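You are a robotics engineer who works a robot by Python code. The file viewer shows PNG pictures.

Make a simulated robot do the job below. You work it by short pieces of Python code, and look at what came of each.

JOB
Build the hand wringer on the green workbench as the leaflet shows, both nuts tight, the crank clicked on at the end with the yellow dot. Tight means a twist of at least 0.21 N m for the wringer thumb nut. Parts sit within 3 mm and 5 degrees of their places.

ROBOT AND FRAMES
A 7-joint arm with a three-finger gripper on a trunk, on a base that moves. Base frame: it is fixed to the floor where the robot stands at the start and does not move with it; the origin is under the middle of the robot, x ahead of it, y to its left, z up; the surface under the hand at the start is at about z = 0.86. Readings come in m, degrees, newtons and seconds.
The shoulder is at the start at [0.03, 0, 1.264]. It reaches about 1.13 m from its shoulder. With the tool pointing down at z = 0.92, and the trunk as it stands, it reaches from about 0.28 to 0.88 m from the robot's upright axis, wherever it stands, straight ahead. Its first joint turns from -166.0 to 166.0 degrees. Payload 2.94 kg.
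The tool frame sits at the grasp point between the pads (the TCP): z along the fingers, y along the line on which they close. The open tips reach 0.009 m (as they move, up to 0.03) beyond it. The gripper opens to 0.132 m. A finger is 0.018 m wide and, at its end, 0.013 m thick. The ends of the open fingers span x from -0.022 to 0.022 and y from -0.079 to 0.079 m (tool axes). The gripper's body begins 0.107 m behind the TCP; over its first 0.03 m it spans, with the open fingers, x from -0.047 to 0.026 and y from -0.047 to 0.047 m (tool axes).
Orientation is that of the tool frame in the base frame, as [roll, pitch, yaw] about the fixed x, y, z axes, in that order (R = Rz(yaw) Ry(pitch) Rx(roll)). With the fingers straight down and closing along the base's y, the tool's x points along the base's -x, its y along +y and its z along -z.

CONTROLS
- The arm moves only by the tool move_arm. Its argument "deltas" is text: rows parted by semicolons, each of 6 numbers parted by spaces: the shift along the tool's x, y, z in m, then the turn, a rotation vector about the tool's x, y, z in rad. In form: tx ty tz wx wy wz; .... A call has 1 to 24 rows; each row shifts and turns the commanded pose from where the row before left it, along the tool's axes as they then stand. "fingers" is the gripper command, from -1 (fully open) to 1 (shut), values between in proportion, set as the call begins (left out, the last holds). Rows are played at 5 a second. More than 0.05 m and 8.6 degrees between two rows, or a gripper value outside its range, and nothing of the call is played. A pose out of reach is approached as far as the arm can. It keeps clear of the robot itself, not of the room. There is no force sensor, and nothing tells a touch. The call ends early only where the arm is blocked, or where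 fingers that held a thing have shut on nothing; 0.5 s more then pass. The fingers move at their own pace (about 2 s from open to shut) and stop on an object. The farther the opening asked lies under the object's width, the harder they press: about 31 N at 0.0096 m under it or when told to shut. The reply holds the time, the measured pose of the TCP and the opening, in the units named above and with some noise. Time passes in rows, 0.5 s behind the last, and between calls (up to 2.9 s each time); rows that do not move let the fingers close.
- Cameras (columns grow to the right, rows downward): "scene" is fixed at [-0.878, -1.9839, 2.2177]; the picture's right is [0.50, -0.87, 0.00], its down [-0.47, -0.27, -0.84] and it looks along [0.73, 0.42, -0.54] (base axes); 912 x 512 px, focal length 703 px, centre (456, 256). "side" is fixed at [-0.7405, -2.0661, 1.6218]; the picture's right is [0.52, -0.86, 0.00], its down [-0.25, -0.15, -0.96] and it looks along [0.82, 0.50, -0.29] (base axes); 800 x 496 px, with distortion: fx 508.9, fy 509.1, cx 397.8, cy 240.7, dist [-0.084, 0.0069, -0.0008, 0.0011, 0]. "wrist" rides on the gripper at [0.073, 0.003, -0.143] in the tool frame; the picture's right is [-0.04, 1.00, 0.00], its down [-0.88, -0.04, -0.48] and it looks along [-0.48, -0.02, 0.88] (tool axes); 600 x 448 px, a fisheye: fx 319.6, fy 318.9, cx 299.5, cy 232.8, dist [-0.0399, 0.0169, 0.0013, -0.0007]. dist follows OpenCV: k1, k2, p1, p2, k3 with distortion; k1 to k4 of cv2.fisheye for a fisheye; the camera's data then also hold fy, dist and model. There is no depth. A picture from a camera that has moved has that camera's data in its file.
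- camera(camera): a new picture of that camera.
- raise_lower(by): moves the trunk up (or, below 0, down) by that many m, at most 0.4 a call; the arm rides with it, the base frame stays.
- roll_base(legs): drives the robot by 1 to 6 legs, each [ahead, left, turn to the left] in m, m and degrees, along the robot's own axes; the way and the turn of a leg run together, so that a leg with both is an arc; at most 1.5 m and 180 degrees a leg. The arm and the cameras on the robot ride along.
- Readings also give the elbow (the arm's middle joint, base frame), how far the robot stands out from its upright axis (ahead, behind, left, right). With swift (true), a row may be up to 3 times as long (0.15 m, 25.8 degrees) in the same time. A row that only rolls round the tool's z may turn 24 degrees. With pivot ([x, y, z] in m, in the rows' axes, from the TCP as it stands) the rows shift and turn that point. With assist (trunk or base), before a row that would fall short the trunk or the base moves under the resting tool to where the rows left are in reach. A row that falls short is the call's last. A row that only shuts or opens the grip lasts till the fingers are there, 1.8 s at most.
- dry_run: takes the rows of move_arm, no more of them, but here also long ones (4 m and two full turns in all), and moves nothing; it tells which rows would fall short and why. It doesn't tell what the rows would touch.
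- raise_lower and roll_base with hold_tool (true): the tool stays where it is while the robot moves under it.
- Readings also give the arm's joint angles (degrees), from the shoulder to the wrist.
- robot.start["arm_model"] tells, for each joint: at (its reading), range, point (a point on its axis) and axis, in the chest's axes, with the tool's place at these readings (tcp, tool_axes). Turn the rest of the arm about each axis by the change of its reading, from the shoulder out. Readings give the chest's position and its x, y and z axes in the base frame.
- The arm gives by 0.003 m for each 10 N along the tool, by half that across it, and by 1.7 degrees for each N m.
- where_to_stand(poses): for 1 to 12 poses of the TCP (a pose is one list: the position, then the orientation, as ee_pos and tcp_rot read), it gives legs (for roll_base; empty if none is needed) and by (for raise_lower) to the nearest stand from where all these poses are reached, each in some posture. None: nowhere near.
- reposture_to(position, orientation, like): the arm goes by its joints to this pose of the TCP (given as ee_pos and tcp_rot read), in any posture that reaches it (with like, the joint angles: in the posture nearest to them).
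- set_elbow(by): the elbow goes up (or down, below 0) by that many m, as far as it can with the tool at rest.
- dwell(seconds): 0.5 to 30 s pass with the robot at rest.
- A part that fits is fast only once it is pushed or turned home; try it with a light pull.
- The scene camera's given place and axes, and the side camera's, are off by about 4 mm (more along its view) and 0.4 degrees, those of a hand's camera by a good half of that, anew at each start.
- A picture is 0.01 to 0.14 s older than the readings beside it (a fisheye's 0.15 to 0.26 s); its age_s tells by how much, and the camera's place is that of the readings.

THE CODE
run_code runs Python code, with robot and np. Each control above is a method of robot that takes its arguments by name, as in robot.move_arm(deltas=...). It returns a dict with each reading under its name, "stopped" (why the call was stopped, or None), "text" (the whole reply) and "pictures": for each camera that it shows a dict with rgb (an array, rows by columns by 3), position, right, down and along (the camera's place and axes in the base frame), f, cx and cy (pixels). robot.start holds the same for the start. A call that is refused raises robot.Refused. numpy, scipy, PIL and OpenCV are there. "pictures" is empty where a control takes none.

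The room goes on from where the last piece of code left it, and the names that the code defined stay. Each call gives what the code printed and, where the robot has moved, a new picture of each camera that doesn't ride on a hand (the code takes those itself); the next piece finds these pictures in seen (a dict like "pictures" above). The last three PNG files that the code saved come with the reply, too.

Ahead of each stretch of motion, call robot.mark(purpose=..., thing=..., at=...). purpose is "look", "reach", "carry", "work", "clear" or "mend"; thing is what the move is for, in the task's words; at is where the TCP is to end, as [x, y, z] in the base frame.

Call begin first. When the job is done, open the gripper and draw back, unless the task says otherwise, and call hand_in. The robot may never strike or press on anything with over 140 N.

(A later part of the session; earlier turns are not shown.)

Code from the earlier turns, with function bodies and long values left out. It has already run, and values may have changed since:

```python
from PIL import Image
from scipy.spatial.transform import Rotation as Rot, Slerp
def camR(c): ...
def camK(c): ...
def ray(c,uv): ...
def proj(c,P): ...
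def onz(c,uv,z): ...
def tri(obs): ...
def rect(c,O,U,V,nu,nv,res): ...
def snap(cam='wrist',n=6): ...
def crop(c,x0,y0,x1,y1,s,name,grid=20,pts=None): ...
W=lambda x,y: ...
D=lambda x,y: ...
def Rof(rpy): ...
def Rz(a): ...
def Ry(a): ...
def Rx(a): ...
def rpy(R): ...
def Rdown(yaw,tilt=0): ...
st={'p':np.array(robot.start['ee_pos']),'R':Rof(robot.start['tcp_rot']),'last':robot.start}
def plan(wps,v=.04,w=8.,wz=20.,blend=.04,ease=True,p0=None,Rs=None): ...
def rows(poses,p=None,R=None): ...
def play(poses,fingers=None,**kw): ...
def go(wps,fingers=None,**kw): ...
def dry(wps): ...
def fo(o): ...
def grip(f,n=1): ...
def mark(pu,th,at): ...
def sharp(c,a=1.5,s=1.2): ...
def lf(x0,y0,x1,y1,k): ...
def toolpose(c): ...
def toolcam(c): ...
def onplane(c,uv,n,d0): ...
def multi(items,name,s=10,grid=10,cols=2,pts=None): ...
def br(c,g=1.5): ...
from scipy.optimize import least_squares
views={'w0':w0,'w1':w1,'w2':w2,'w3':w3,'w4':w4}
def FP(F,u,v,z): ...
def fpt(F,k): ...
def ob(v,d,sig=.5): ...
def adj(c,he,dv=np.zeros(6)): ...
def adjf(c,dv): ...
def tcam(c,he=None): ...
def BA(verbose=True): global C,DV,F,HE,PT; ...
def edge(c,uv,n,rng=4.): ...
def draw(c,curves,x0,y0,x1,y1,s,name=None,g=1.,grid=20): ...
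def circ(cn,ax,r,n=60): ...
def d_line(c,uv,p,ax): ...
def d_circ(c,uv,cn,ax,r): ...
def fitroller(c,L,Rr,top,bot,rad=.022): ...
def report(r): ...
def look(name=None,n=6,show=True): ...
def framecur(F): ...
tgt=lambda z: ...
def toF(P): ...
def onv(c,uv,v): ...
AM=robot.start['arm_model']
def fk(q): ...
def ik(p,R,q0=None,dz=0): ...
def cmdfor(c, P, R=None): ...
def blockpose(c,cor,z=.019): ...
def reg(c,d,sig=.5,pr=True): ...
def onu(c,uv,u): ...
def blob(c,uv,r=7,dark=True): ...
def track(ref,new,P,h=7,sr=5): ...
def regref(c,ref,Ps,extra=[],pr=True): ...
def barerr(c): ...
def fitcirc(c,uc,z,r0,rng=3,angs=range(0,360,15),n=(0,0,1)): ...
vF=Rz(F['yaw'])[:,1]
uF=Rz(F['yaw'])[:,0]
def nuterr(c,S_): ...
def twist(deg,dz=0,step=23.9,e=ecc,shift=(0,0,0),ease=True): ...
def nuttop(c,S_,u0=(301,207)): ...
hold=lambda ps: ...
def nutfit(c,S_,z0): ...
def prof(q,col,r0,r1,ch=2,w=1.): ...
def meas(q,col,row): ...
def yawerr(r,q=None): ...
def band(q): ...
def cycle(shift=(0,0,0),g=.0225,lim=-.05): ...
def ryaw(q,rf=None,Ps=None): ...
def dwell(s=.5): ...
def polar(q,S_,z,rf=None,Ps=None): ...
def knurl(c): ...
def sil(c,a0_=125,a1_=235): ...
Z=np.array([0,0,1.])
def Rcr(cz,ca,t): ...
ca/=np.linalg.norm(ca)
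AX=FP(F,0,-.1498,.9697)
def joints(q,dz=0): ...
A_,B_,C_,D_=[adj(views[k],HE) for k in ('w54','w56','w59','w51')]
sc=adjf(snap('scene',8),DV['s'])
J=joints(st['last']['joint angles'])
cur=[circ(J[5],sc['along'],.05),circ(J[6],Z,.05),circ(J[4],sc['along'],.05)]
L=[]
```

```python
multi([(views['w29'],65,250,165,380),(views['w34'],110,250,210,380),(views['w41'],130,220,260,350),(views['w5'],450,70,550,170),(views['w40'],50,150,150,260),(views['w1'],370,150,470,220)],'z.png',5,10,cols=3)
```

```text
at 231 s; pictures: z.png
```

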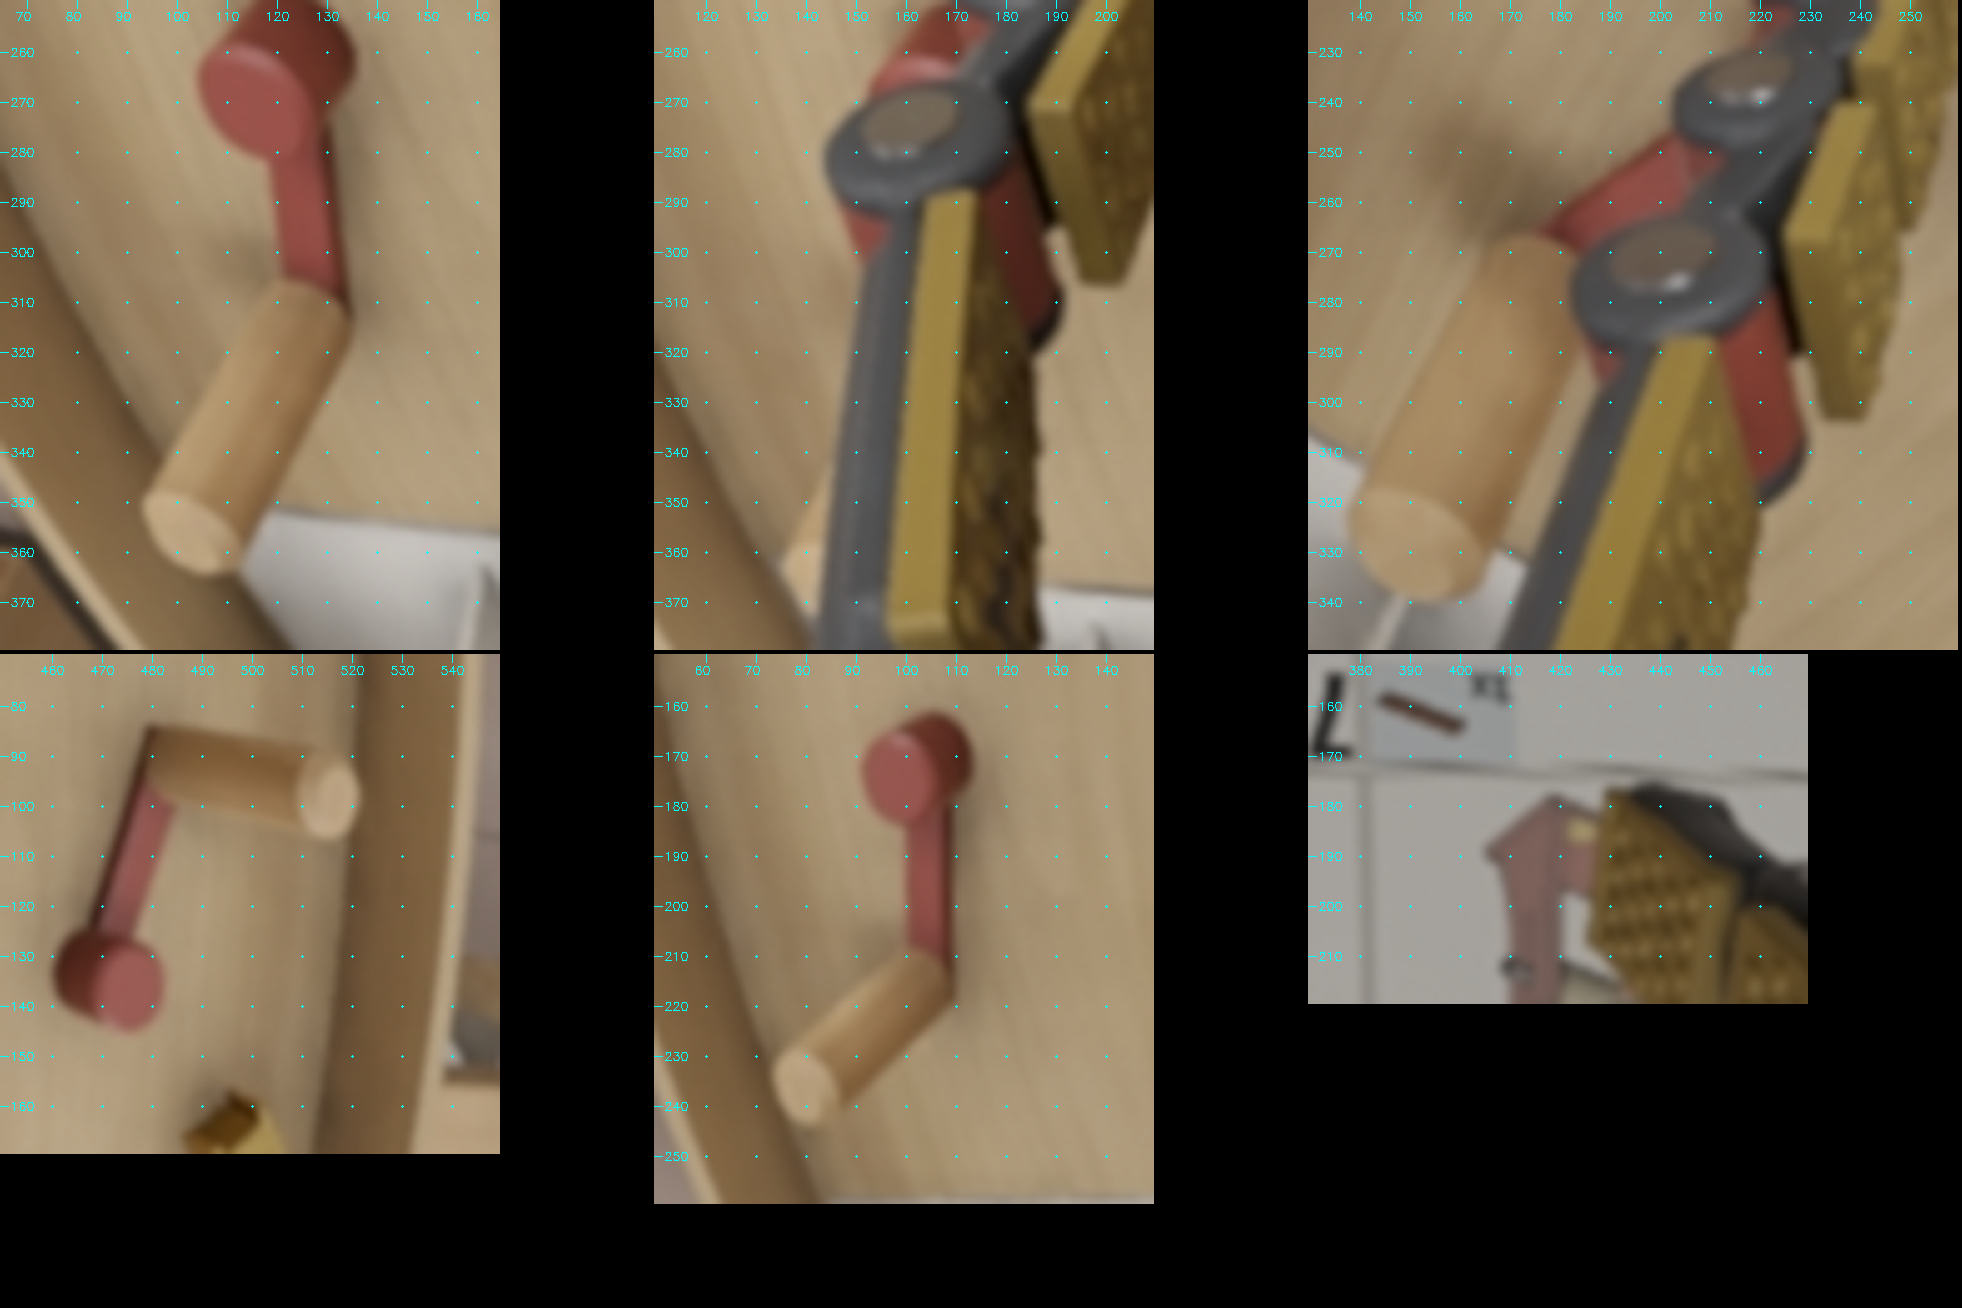

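```python
def cam_(k): return adj(views[k],HE,DV[k]) if k in DV else adj(views[k],HE)
def cframe(K):
    R=Rz(K[3])@Ry(K[4])@Rx(K[5]);return np.array(K[:3])*1e-3,R[:,0],R[:,1],R[:,2]   # hub top, arm dir, side, up
def cpts(K,o):
    H,a,s,z=cframe(K);rh,lh,La,rk,hk=np.array(K[6:11])*1e-3;P=[];N=[]
    T_=H+a*La+z*hk
    for C_,r in ((H,rh),(T_,rk)):
        for t in np.radians(np.arange(0,360,20)):
            if C_ is H and abs((np.degrees(t)+180)%360-180)<55: continue
            n=a*np.cos(t)+s*np.sin(t);P.append(C_+r*n);N.append(n)
    for C_,r,ds in ((H,rh,np.array([.3,.5,.7])*lh),(T_,rk,np.arange(.004,.05,.004))):
        w=o-C_;w=w-z*(w@z);w/=np.linalg.norm(w);n=np.cross(z,w)
        for sg in (1,-1):
            for d in ds: P.append(C_-z*d+sg*n*r);N.append(sg*n)
        if C_ is H:
            for t in np.radians(np.arange(-60,61,15)):
                m=w*np.cos(t)+n*np.sin(t);P.append(H-z*lh+m*r);N.append(m)
    return np.array(P),np.array(N),z
def ccur(K,o):
    H,a,s,z=cframe(K);rh,lh,La,rk,hk=np.array(K[6:11])*1e-3;T_=H+a*La+z*hk;cu=[circ(H,z,rh),circ(H-z*lh,z,rh),circ(T_,z,rk),circ(T_-z*hk,z,rk)]
    for C_,r,l in ((H,rh,lh),(T_,rk,hk)):
        w=o-C_;n=np.cross(z,w);n/=np.linalg.norm(n)
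        for sg in (1,-1): cu.append([C_+sg*n*r,C_+sg*n*r-z*l])
    return cu
def fitcrank(K,cams,off=None,its=(3,2.5,2,1.5),sig=None,offsig=1.):
    K=np.array(K,float);K0=K.copy();off=np.zeros((len(cams),2)) if off is None else np.array(off,float)
    sig=np.array([5,5,5,10,10,1,3,5,10,3,10.]) if sig is None else np.array(sig)
    for rng in its:
        E=[]
        for c,of in zip(cams,off):
            P,N,z=cpts(K,c['position']);u=proj(c,P)+of
            nt=len(P);tang=np.cross(z,N);isline=np.zeros(nt,bool);isline[31:37]=True;isline[46:]=True;tang[isline]=z
            t2=proj(c,P+tang*1e-4)+of-u;n2=np.c_[-t2[:,1],t2[:,0]];n2/=np.linalg.norm(n2,axis=1)[:,None]
            e=[edge(c,u[i],n2[i],rng) for i in range(nt)];wt=np.clip(np.array([x[1] for x in e])/20,0,1)
            if 'mask' in c: wt=wt*c['mask'](u)
            E.append((np.array([x[0] for x in e]),n2,wt))
        def res(x):
            o=[(((proj(c,cpts(x,c['position'])[0])+x[11+2*i:13+2*i]-E[i][0])*E[i][1]).sum(1))*E[i][2]/.4 for i,c in enumerate(cams)]
            return np.r_[np.concatenate(o),(x[:11]-K0)/sig,x[11:]/offsig]
        s=least_squares(res,np.r_[K,off.ravel()],loss='soft_l1');K=s.x[:11];off=s.x[11:].reshape(-1,2)
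    print(np.round(K,1),np.round(off,1).tolist(),'rms',np.median(abs(s.fun))*.4);return K,off
ks=['w29','w5','w40','w31','w9','w4','w23','w59'];cams=[cam_(k) for k in ks]
K,off=fitcrank([798.7,.9,892.1,68,9,0,12,18,56,10,60],cams)
ims=[]
for k,c in list(zip(ks,cams))[:6]:
    u=proj(c,np.array([PT['hub'],PT['handle']])).mean(0).round().astype(int);ims.append(draw(c,ccur(K,c['position']),u[0]-55,u[1]-65,u[0]+55,u[1]+60,5))
Image.fromarray(np.vstack([np.hstack(ims[:3]),np.hstack(ims[3:])])).save('z.png')
```

```text
[798.1   0.4 893.2  67.3  -2.2  -1.2  12.4  20.1  66.6  10.6  48.9] [[0.2, -0.2], [0.2, -0.7], [-0.3, -0.1], [-0.2, -0.1], [-0.1, -0.9], [0.4, -0.5], [1.4, 0.5], [-0.2, 0.1]] rms 0.2614144721599884
at 231 s; pictures: z.png
```

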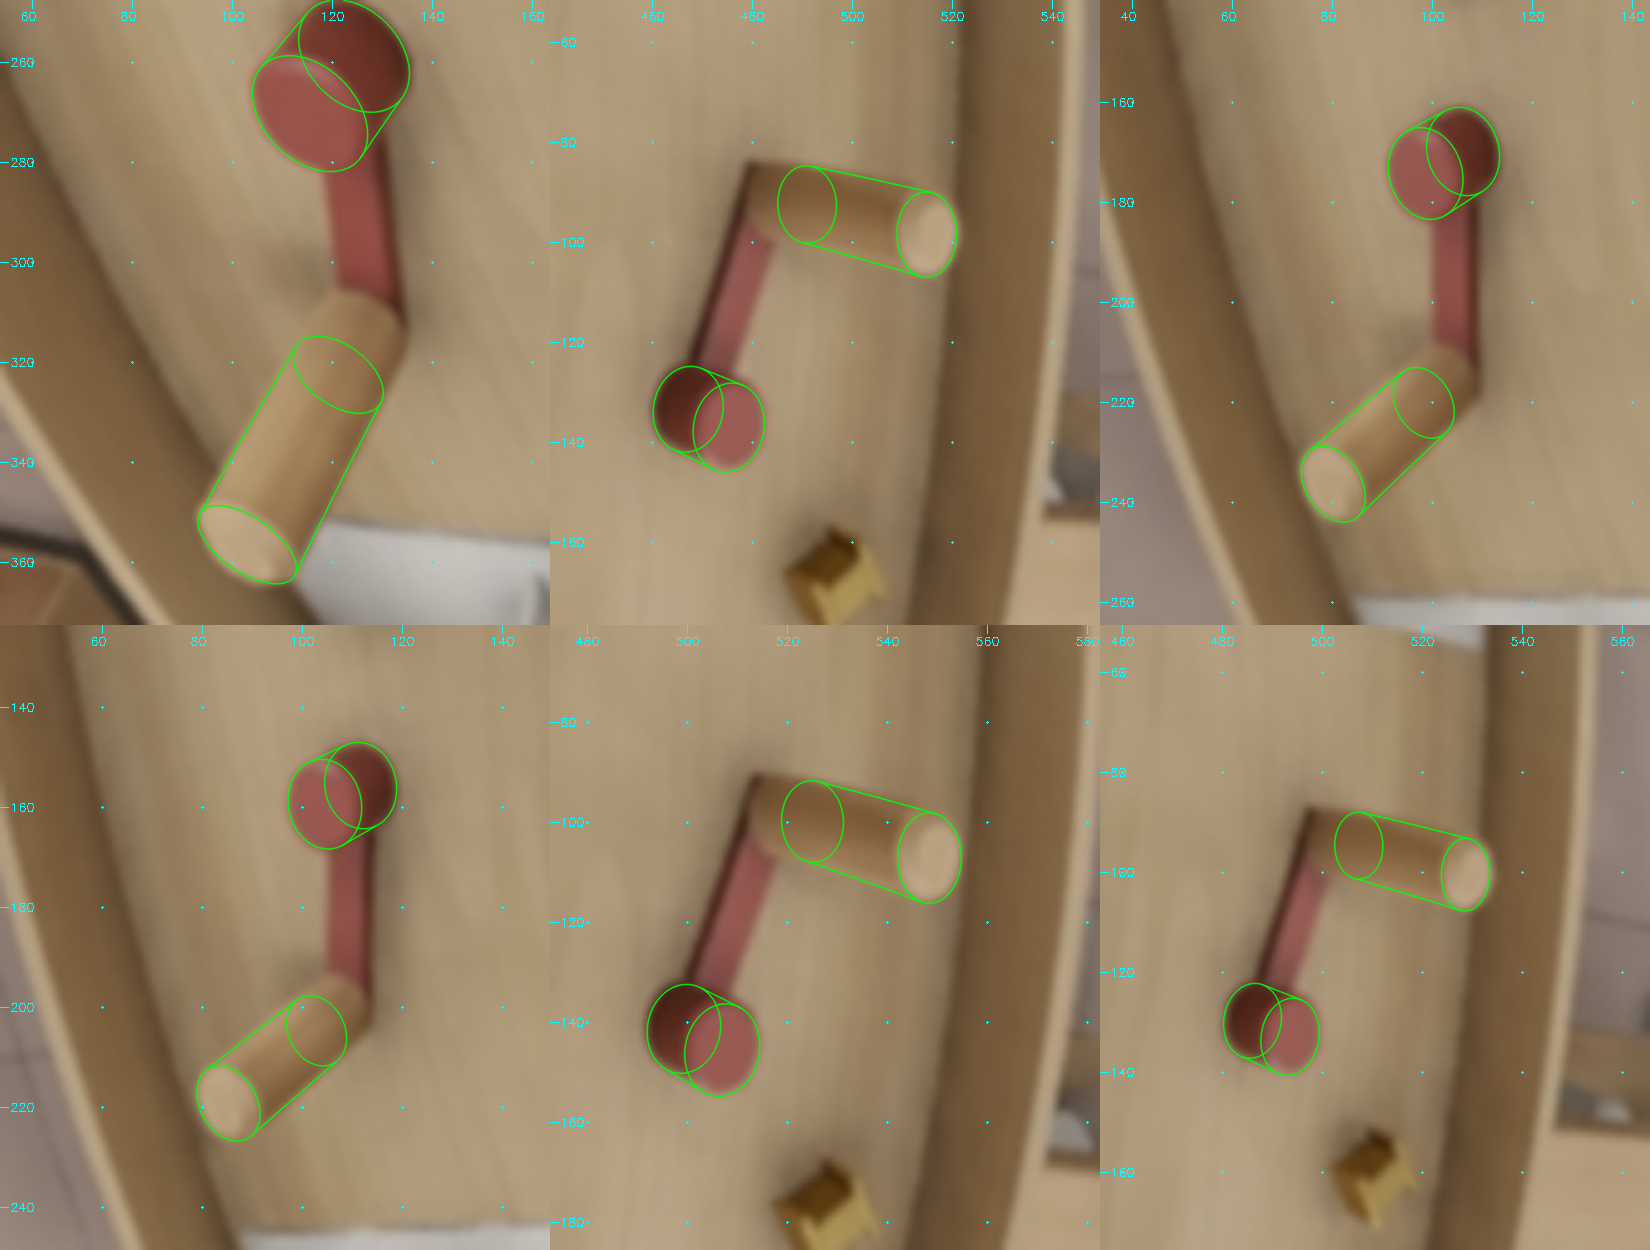

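```python
K,off=fitcrank([798.1,.4,893.2,67.8,0,0,12.4,20,65,10.6,51],cams,sig=[5,5,5,10,.01,.01,3,5,10,3,10.])
H,ca,_,_=cframe(K);Rc=Rcr(Z,ca,0)
p0=st['p'].copy();R_=st['R'].copy()
phv=H+[.001,.001,.062]
mark('reach','crank',H+[0,0,.0113])
wps=[(p0+[.001,.002,.04],R_,.02),(np.array([.66,-.05,1.12]),R_@Rz(-60),.04),(phv+[-.01,-.003,.05],Rc,.04),(phv,Rc,.025)]
print(np.degrees(Rot.from_matrix(R_.T@Rc).as_rotvec()),len(plan(wps)))
dry(wps)
```

```text
[797.7   0.1 893.5  68.1  -0.   -0.   12.5  19.4  64.7  10.8  51. ] [[0.1, -0.2], [0.4, -1.2], [-0.3, 0.3], [-0.2, 0.3], [0.1, -1.4], [0.5, -0.9], [1.7, 0.6], [0.0, 0.0]] rms 0.211728725343905
[  -0.0008   -0.0006 -107.5564] 19
every row is in reach
at 231 s; pictures: scene, side
```

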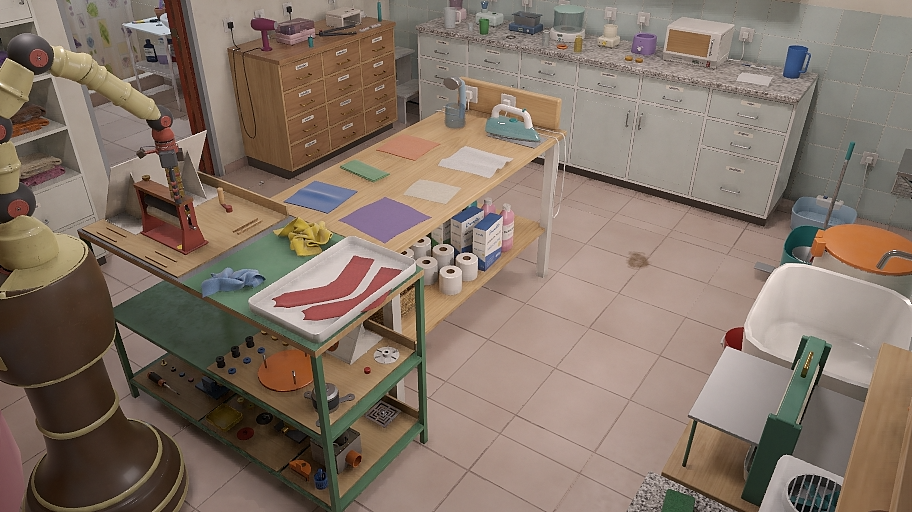

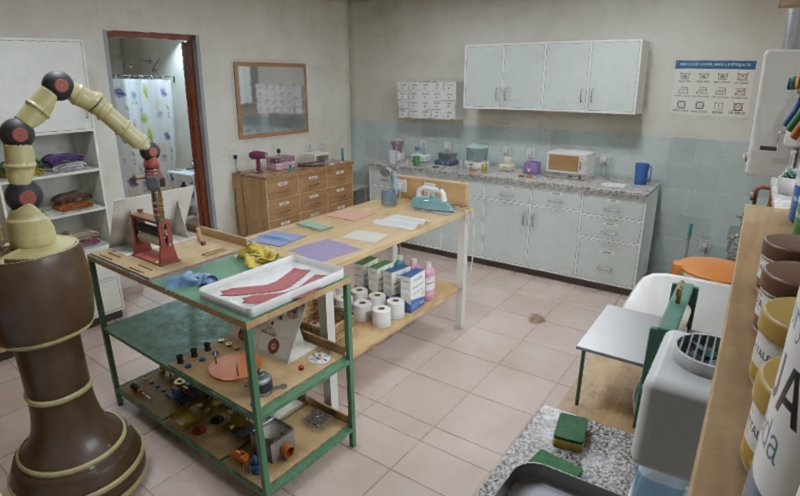

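```python
r=go(wps,fingers=fo(.044));dwell(.5)
c=look('w60');q=adj(c,HE)
draw(q,ccur(K,q['position']),0,0,600,448,2.5,'w.png',1,50)
```

```text
t 235.5 pos [0.799, 0.0, 0.9539] rot [179.8, -0.1, -112.0] open 0.0442 | err mm [ 0.3 -1.1 -1.6] deg [-0.   0.2 -0.1] | q [0.2, 52.1, 18.8, 54.8, 0.0, 54.2, -68.2] | stopped None
t 236.0 pos [0.7986, 0.0, 0.954] rot [179.8, -0.1, -112.0] open 0.0442 | err mm [-0.1 -1.1 -1.5] deg [-0.   0.2 -0.1] | q [0.2, 52.0, 18.9, 54.9, 0.0, 54.1, -68.2] | stopped None
cam-cmd mm [-0.6 -3.  -0.1] deg [ 0.    0.08 -0.14]
at 236 s; pictures: scene, side, w.png
```

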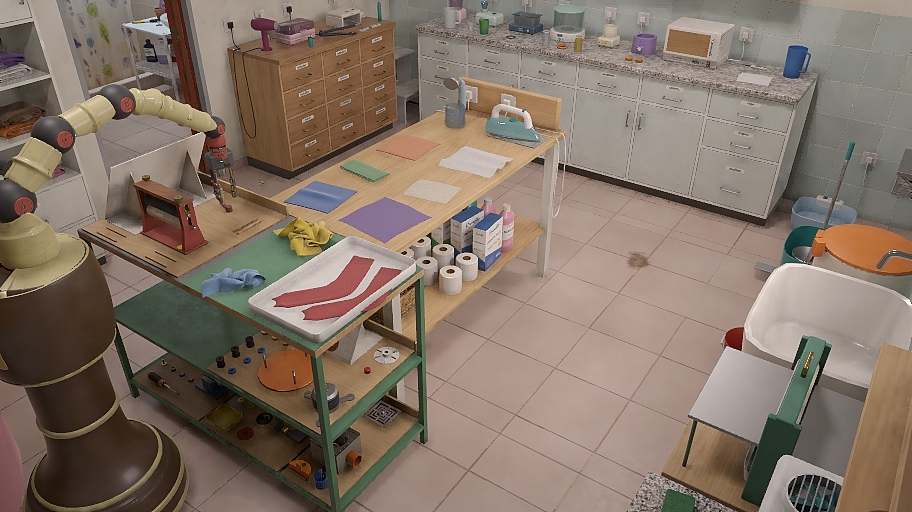

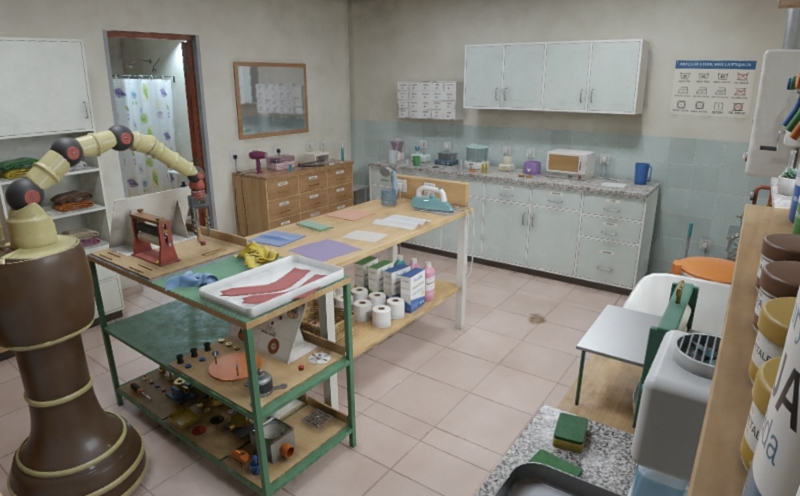

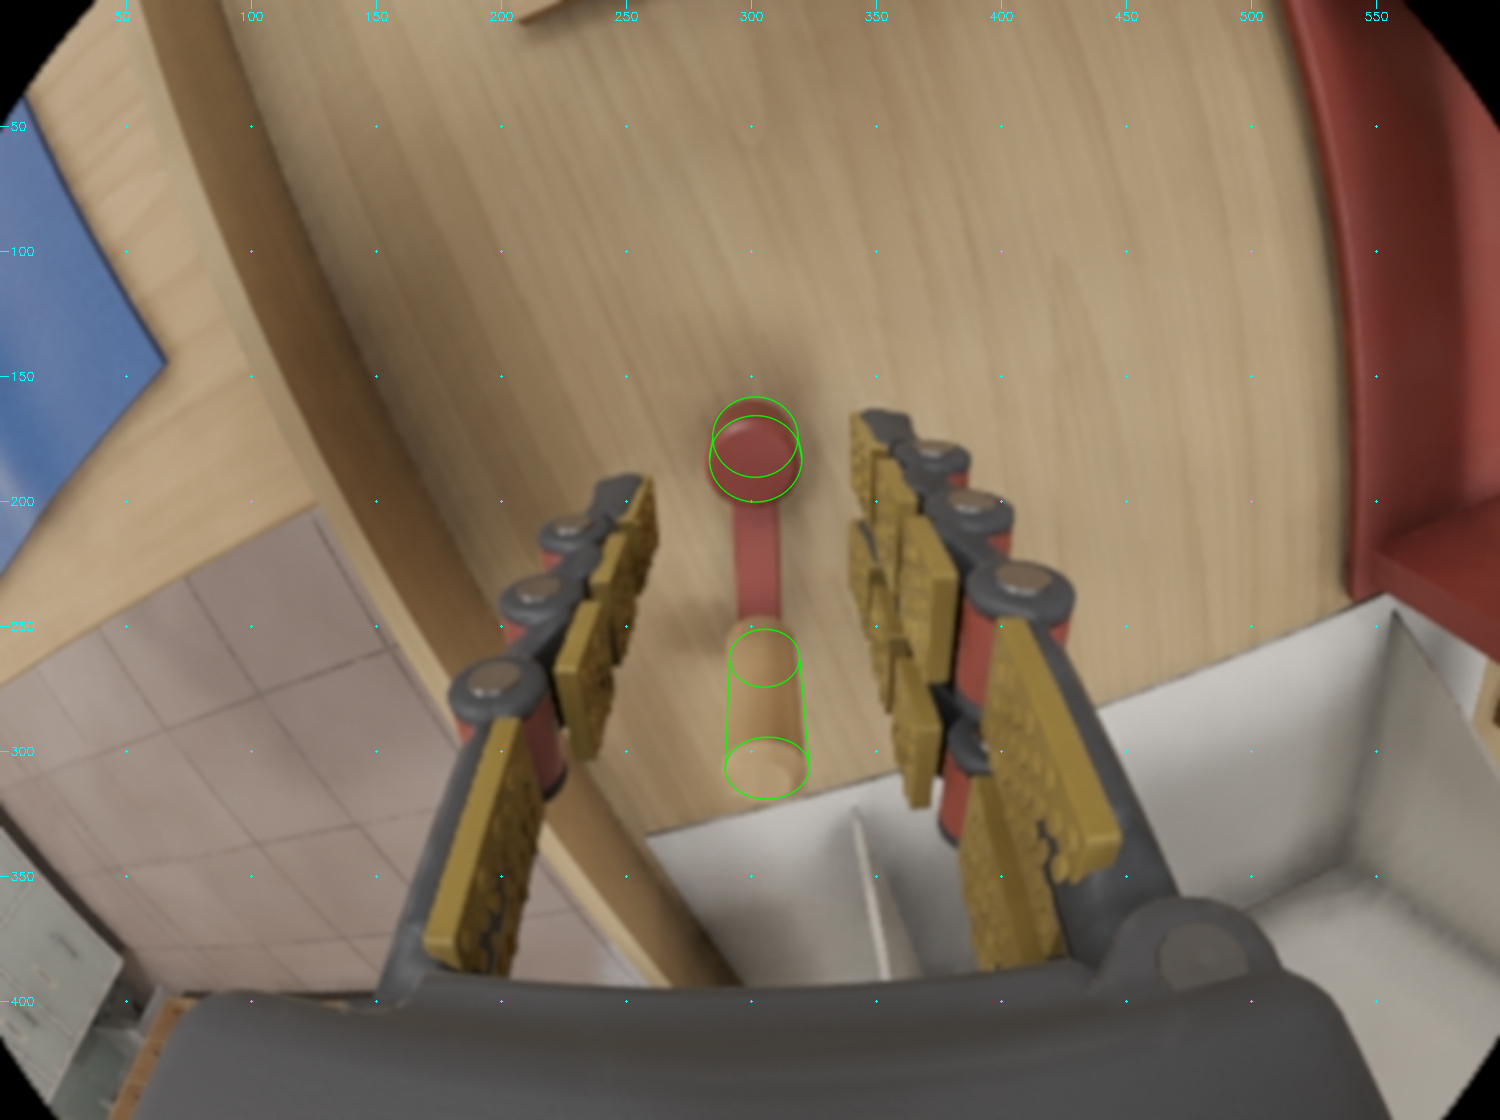

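```python
K2,o2=fitcrank(K,[q],sig=[3,3,.7,3,.01,.01,.5,1,1,.5,1.],offsig=.05)
H2=cframe(K2)[0];print(q['tR'].T@(H2-q['tp']))
pg,_=cmdfor(q,H2-Rc@np.array([-.0003,.0008,.012]));print(pg)
mark('reach','crank',pg)
r=go([(pg,Rc)],v=.014)
c=look('w61');q=adj(c,HE);K3,o2=fitcrank(K2,[q],sig=[3,3,1.5,3,.01,.01,.1,.3,.3,.1,.3],offsig=.05);print(q['tR'].T@(cframe(K3)[0]-q['tp']))
draw(q,ccur(K3,q['position']),200,140,400,390,4,'w.png',1,20)
```

```text
[798.9   1.  893.5  68.   -0.   -0.   12.9  19.1  64.8  11.   51.1] [[-0.0, 0.0]] rms 0.12154069073000358
[-0.003   0.0002  0.0618]
[0.8002 0.0034 0.9056]
t 237.4 pos [0.7998, 0.0019, 0.9048] rot [179.8, -0.1, -112.0] open 0.0442 | err mm [-0.4 -1.5 -0.8] deg [-0.   0.2 -0.1] | q [-0.1, 56.3, 19.4, 52.7, 0.0, 51.4, -67.9] | stopped None
cam-cmd mm [-0.6 -3.  -0.1] deg [-0.03  0.11 -0.1 ]
[798.6   0.3 893.2  68.1  -0.   -0.   12.9  19.1  64.8  10.9  51.1] [[-0.0, 0.0]] rms 0.14348557474122395
[0.0004 0.0008 0.0124]
at 237 s; pictures: scene, side, w.png
```

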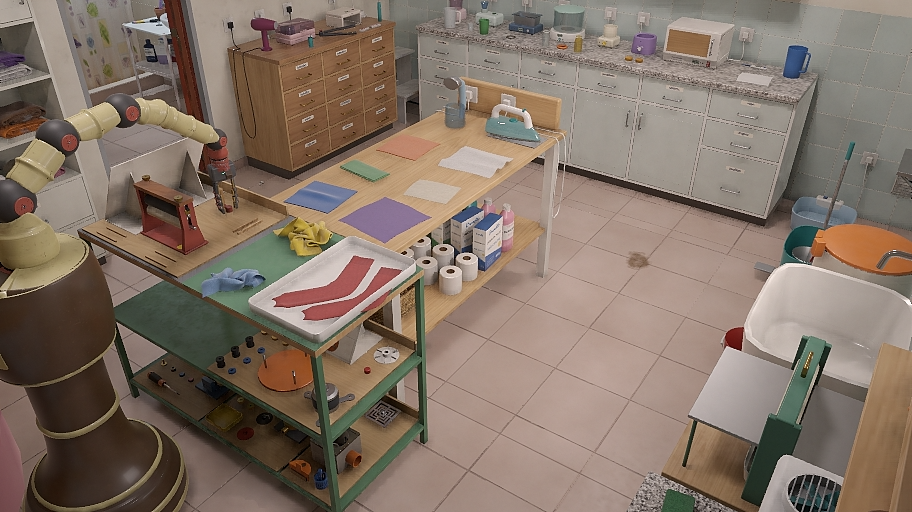

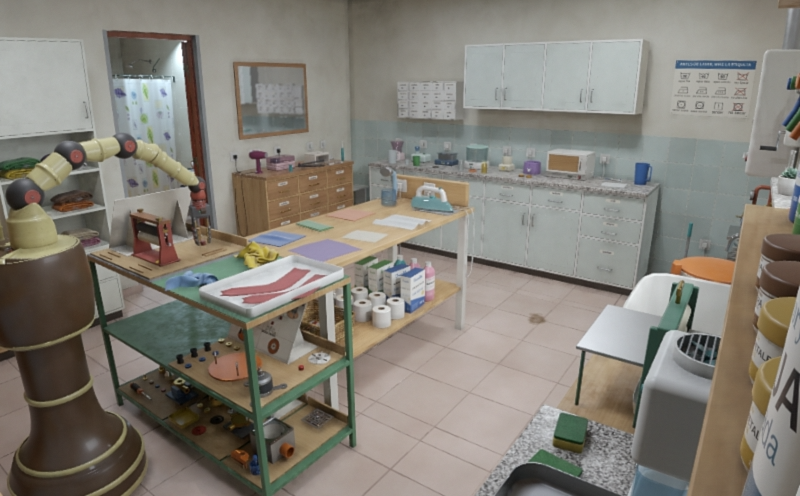

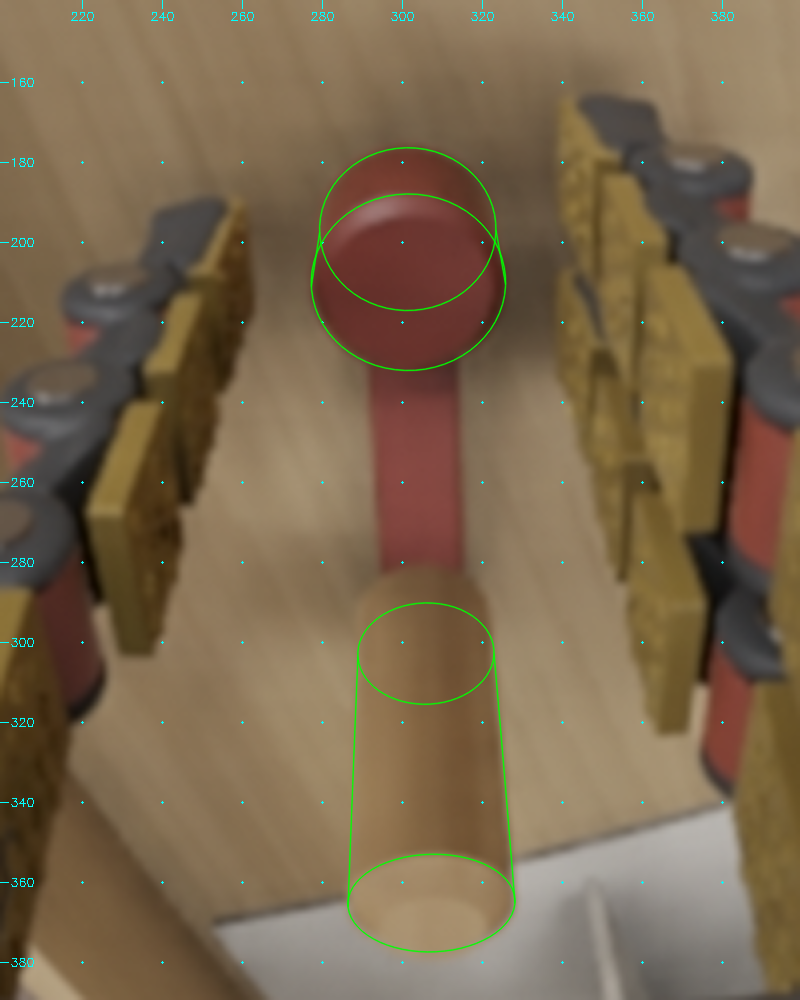

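```python
r=grip(1);c=look('w62',show=False);q=adj(c,HE)
draw(q,ccur(K3,q['position']),200,140,400,390,4,'w.png',1,20)
R2=Rcr(-vF,-Z,0);ppre=AX-vF*(.05+.0325)+[.001,.002,.001]
qa=np.array(st['last']['joint angles']);qb,e=ik(ppre,R2,[45,63,31,56,54,108,24]);print(qb,e)
ch=np.array(st['last']['chest position']);CA=np.array(st['last']['chest axes']).T
for s in np.linspace(0,1,7):
    a,b=fk(qa+(qb-qa)*s);Rm=CA@b;print(round(s,2),ch+CA@a,'z',np.round(Rm[:,2],2),'x',np.round(Rm[:,0],2))
rv=Rot.from_matrix(Rc.T@R2).as_rotvec();print(np.degrees(rv),np.degrees(np.linalg.norm(rv)))
```

```text
t 238.5 pos [0.7999, 0.0023, 0.9046] rot [-179.9, 0.2, -112.0] open 0.0253 | err mm [-0.3 -1.1 -1. ] deg [ 0.1 -0.2 -0.1] | q [0.0, 56.9, 17.7, 54.5, 0.2, 50.4, -68.0] | stopped None
cam-cmd mm [-1.  -1.9 -1.2] deg [ 0.12 -0.12 -0.11]
[ 45.  64.  30.  55.  53. 110.  24.] 0.0
0.0 [ 0.7951 -0.0007  0.9056] z [ 0.  0. -1.] x [-0.38 -0.93 -0.01]
0.17 [ 0.7236 -0.0556  0.8782] z [-0.2   0.16 -0.97] x [-0.76 -0.64  0.05]
0.33 [ 0.6592 -0.0895  0.8696] z [-0.32  0.38 -0.87] x [-0.94 -0.26  0.23]
0.5 [ 0.6083 -0.1119  0.8783] z [-0.35  0.62 -0.7 ] x [-0.87  0.07  0.49]
0.67 [ 0.5719 -0.1336  0.9009] z [-0.27  0.83 -0.49] x [-0.61  0.25  0.75]
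0.83 [ 0.5461 -0.1636  0.9332] z [-0.12  0.96 -0.25] x [-0.29  0.21  0.93]
1.0 [ 0.5228 -0.2072  0.9702] z [0.06 1.   0.  ] x [-0. -0.  1.]
[-117.9467   17.9757  117.9485] 167.76889212720144
at 239 s; pictures: scene, side, w.png
```

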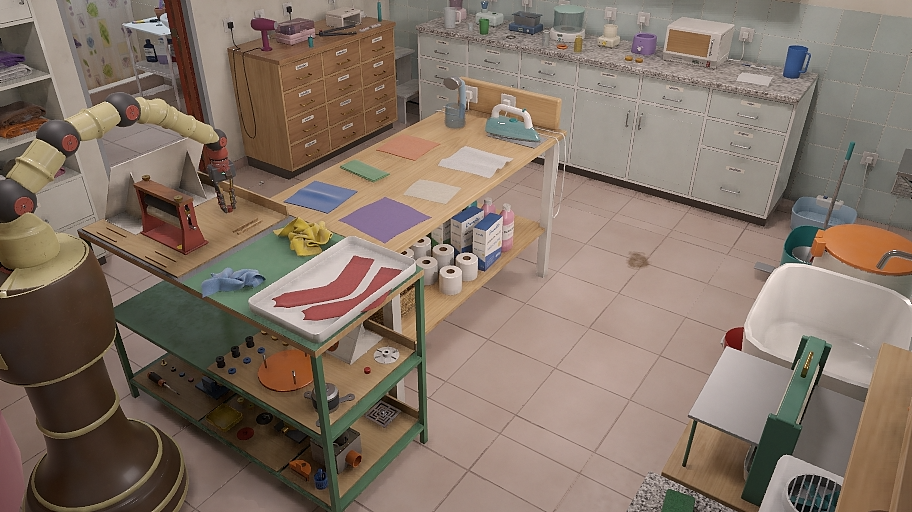

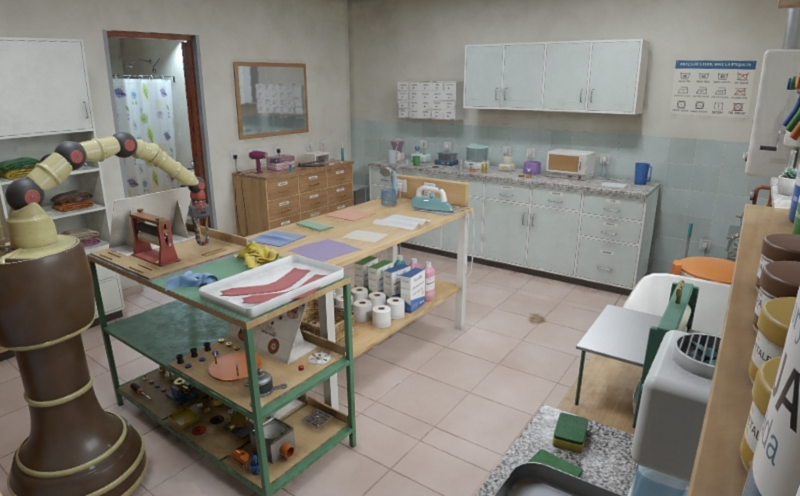

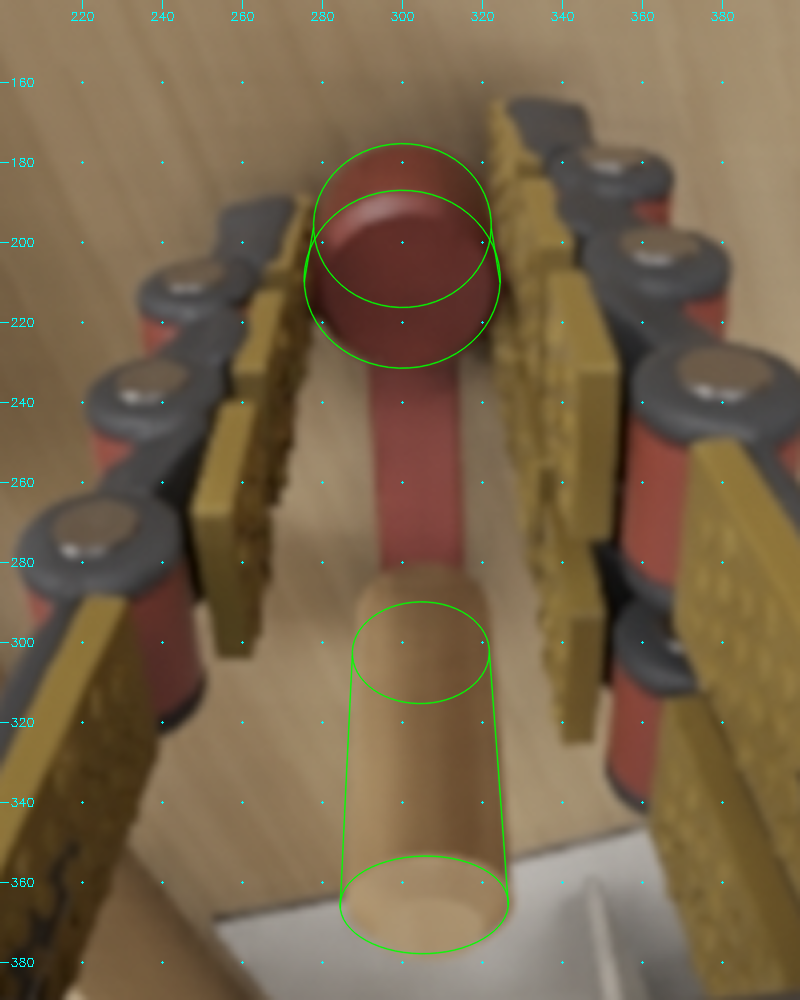

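```python
from scipy.interpolate import CubicSpline
def Rs_(s):
    a,b=fk(qa+(qb-qa)*s);Rm=CA@b
    E0=Rot.from_matrix(Rc@(CA@fk(qa)[1]).T).as_rotvec();E1=Rot.from_matrix(R2@(CA@fk(qb)[1]).T).as_rotvec()
    return (Rot.from_rotvec(E0*(1-s)+E1*s)*Rot.from_matrix(Rm)).as_matrix()
p0=st['p'].copy()
cs=CubicSpline([0,.12,.35,.6,.82,1],[p0+[0,0,.014],[.785,-.03,.975],[.725,-.115,1.015],[.645,-.18,1.017],[.572,-.206,.995],ppre])
wt=np.ones(23);wt[0]=.5;wt[-1]=.45;ss=np.cumsum(wt)/wt.sum()
poses=[(p0+[0,0,.014],Rc)]+[(cs(s),Rs_(s)) for s in ss];poses[-1]=(ppre,R2)
pp,RR_=p0,Rc;qq=qa
for p_,R_ in poses:
    qq,e=ik(p_,R_,qq);low=min((p_+R_@np.array(x))[2] for x in [(-.076,0,.0325),(-.076,0,-.04),(0,0,.0325),(-.05,.047,-.11),(-.05,-.047,-.11)])
    print(np.round(np.linalg.norm(p_-pp),3),np.round(np.degrees(Rot.from_matrix(RR_.T@R_).magnitude()),1),qq,'low %.3f'%low,np.round(toF(p_+R_[:,2]*.0325),3));pp,RR_=p_,R_
print(robot.dry_run(deltas=rows(poses))['text'])
```

```text
0.014 0.0 [ -0.  57.  17.  54.  -0.  52. -68.] low 0.887 [0.26  0.004 0.887]
0.014 4.4 [  0.  57.  16.  53.   1.  56. -65.] low 0.900 [ 0.257 -0.     0.9  ]
0.026 8.8 [  2.  58.  14.  51.   3.  62. -60.] low 0.922 [ 0.251 -0.012  0.923]
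0.024 8.7 [  4.  59.  12.  49.   6.  68. -55.] low 0.939 [ 0.243 -0.025  0.941]
0.023 8.7 [  6.  60.  11.  48.   8.  73. -50.] low 0.952 [ 0.234 -0.04   0.955]
0.023 8.6 [  8.  61.  10.  47.  10.  78. -45.] low 0.960 [ 0.223 -0.056  0.966]
0.023 8.5 [ 11.  61.   9.  46.  12.  82. -40.] low 0.965 [ 0.211 -0.073  0.975]
0.022 8.5 [ 13.  62.   9.  46.  15.  86. -35.] low 0.967 [ 0.198 -0.089  0.981]
0.022 8.4 [ 15.  63.   8.  46.  17.  89. -30.] low 0.968 [ 0.185 -0.105  0.986]
0.021 8.3 [ 18.  64.   8.  46.  19.  92. -26.] low 0.967 [ 0.172 -0.119  0.991]
0.02 8.2 [ 20.  64.   8.  47.  22.  94. -21.] low 0.965 [ 0.158 -0.132  0.994]
0.019 8.1 [ 23.  64.   8.  47.  24.  96. -16.] low 0.961 [ 0.144 -0.143  0.996]
0.018 8.0 [ 25.  65.   9.  48.  27.  98. -12.] low 0.957 [ 0.131 -0.153  0.998]
0.018 7.9 [ 27.  65.   9.  49.  30. 100.  -8.] low 0.952 [ 0.117 -0.162  0.998]
0.018 7.8 [ 29.  65.  10.  51.  32. 101.  -4.] low 0.946 [ 0.103 -0.17   0.998]
0.017 7.6 [ 32.  65.  11.  53.  35. 102.   0.] low 0.940 [ 0.089 -0.177  0.996]
0.017 7.5 [ 34.  65.  12.  55.  37. 103.   4.] low 0.933 [ 0.075 -0.182  0.994]
0.017 7.4 [ 36.  65.  13.  56.  40. 103.   7.] low 0.926 [ 0.062 -0.187  0.991]
0.016 7.2 [ 38.  65.  14.  58.  42. 104.  10.] low 0.919 [ 0.049 -0.191  0.988]
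0.016 7.1 [ 40.  66.  15.  60.  45. 105.  13.] low 0.913 [ 0.036 -0.194  0.984]
0.015 6.9 [ 42.  66.  16.  61.  47. 106.  16.] low 0.906 [ 0.025 -0.196  0.98 ]
0.014 6.8 [ 43.  67.  17.  63.  49. 107.  19.] low 0.901 [ 0.014 -0.197  0.976]
0.013 6.6 [ 45.  68.  18.  64.  52. 108.  21.] low 0.896 [ 0.005 -0.198  0.972]
0.005 2.9 [ 45.  69.  18.  64.  53. 108.  22.] low 0.895 [ 0.001 -0.198  0.971]
every row is in reach
at 239 s; pictures: scene, side
```

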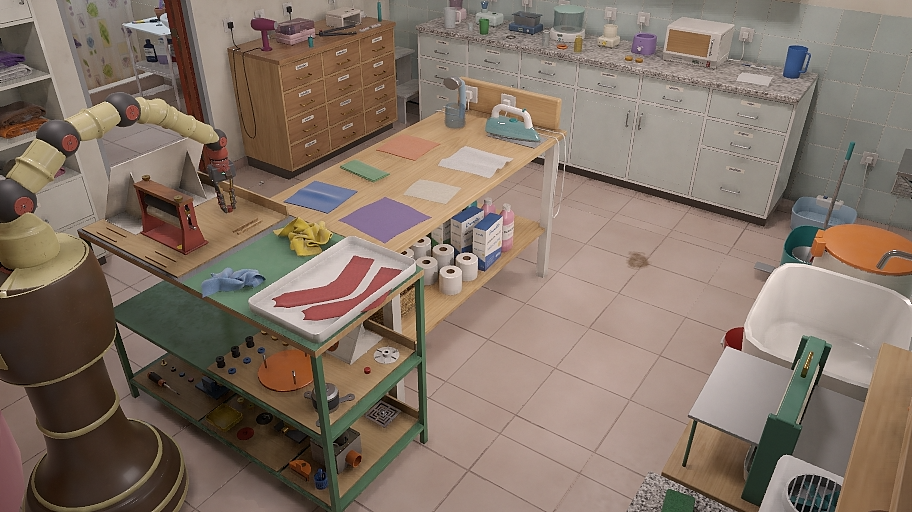

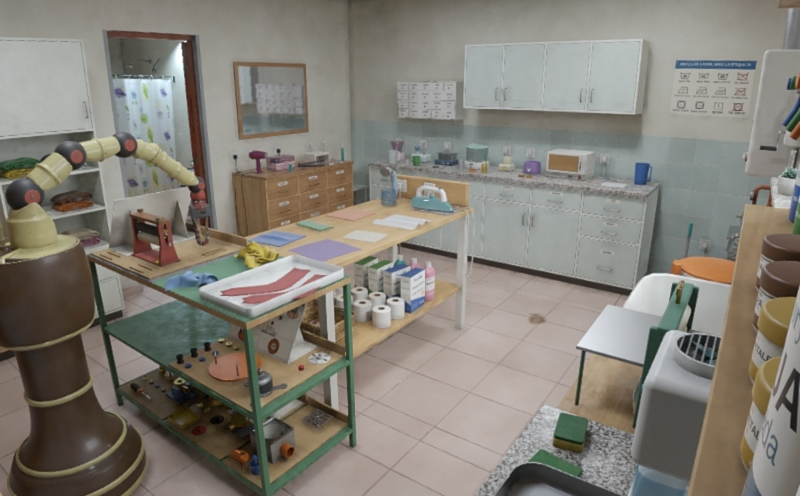

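```python
wt=np.linspace(.92,1.08,23);wt[0]=.6;wt[-1]=.5;ss=np.cumsum(wt)/wt.sum()
poses=[(p0+[0,0,.014],Rc)]+[(cs(s),Rs_(s)) for s in ss];poses[-1]=(ppre,R2)
print(max(np.degrees(Rot.from_matrix(a[1].T@b[1]).magnitude()) for a,b in zip(poses,poses[1:])))
mark('carry','crank',ppre)
r=play(poses);dwell(.5)
c=look('w63');q=adj(c,HE)
draw(q,framecur(F)+[circ(AX,vF,.006)],0,0,600,448,2.5,'w.png',1,50)
crop(c,250,110,350,240,8,'z.png',10)
```

```text
8.117272214449372
t 244.5 pos [0.5209, -0.21, 0.9684] rot [-14.3, -89.7, -80.4] open 0.0253 | err mm [-2.5 -0.5 -2.3] deg [ 0.3  0.1 -0.1] | q [45.7, 68.8, 18.0, 65.4, 52.6, 108.0, 21.6] | stopped None
t 245.0 pos [0.5218, -0.2119, 0.968] rot [-13.2, -89.7, -81.6] open 0.0253 | err mm [-1.6 -2.4 -2.7] deg [ 0.3  0.  -0.2] | q [45.7, 68.8, 17.9, 65.2, 52.6, 108.1, 21.7] | stopped None
cam-cmd mm [-1.7 -2.5 -2.3] deg [0.32 0.01 0.04]
at 245 s; pictures: scene, side, w.png, z.png
```

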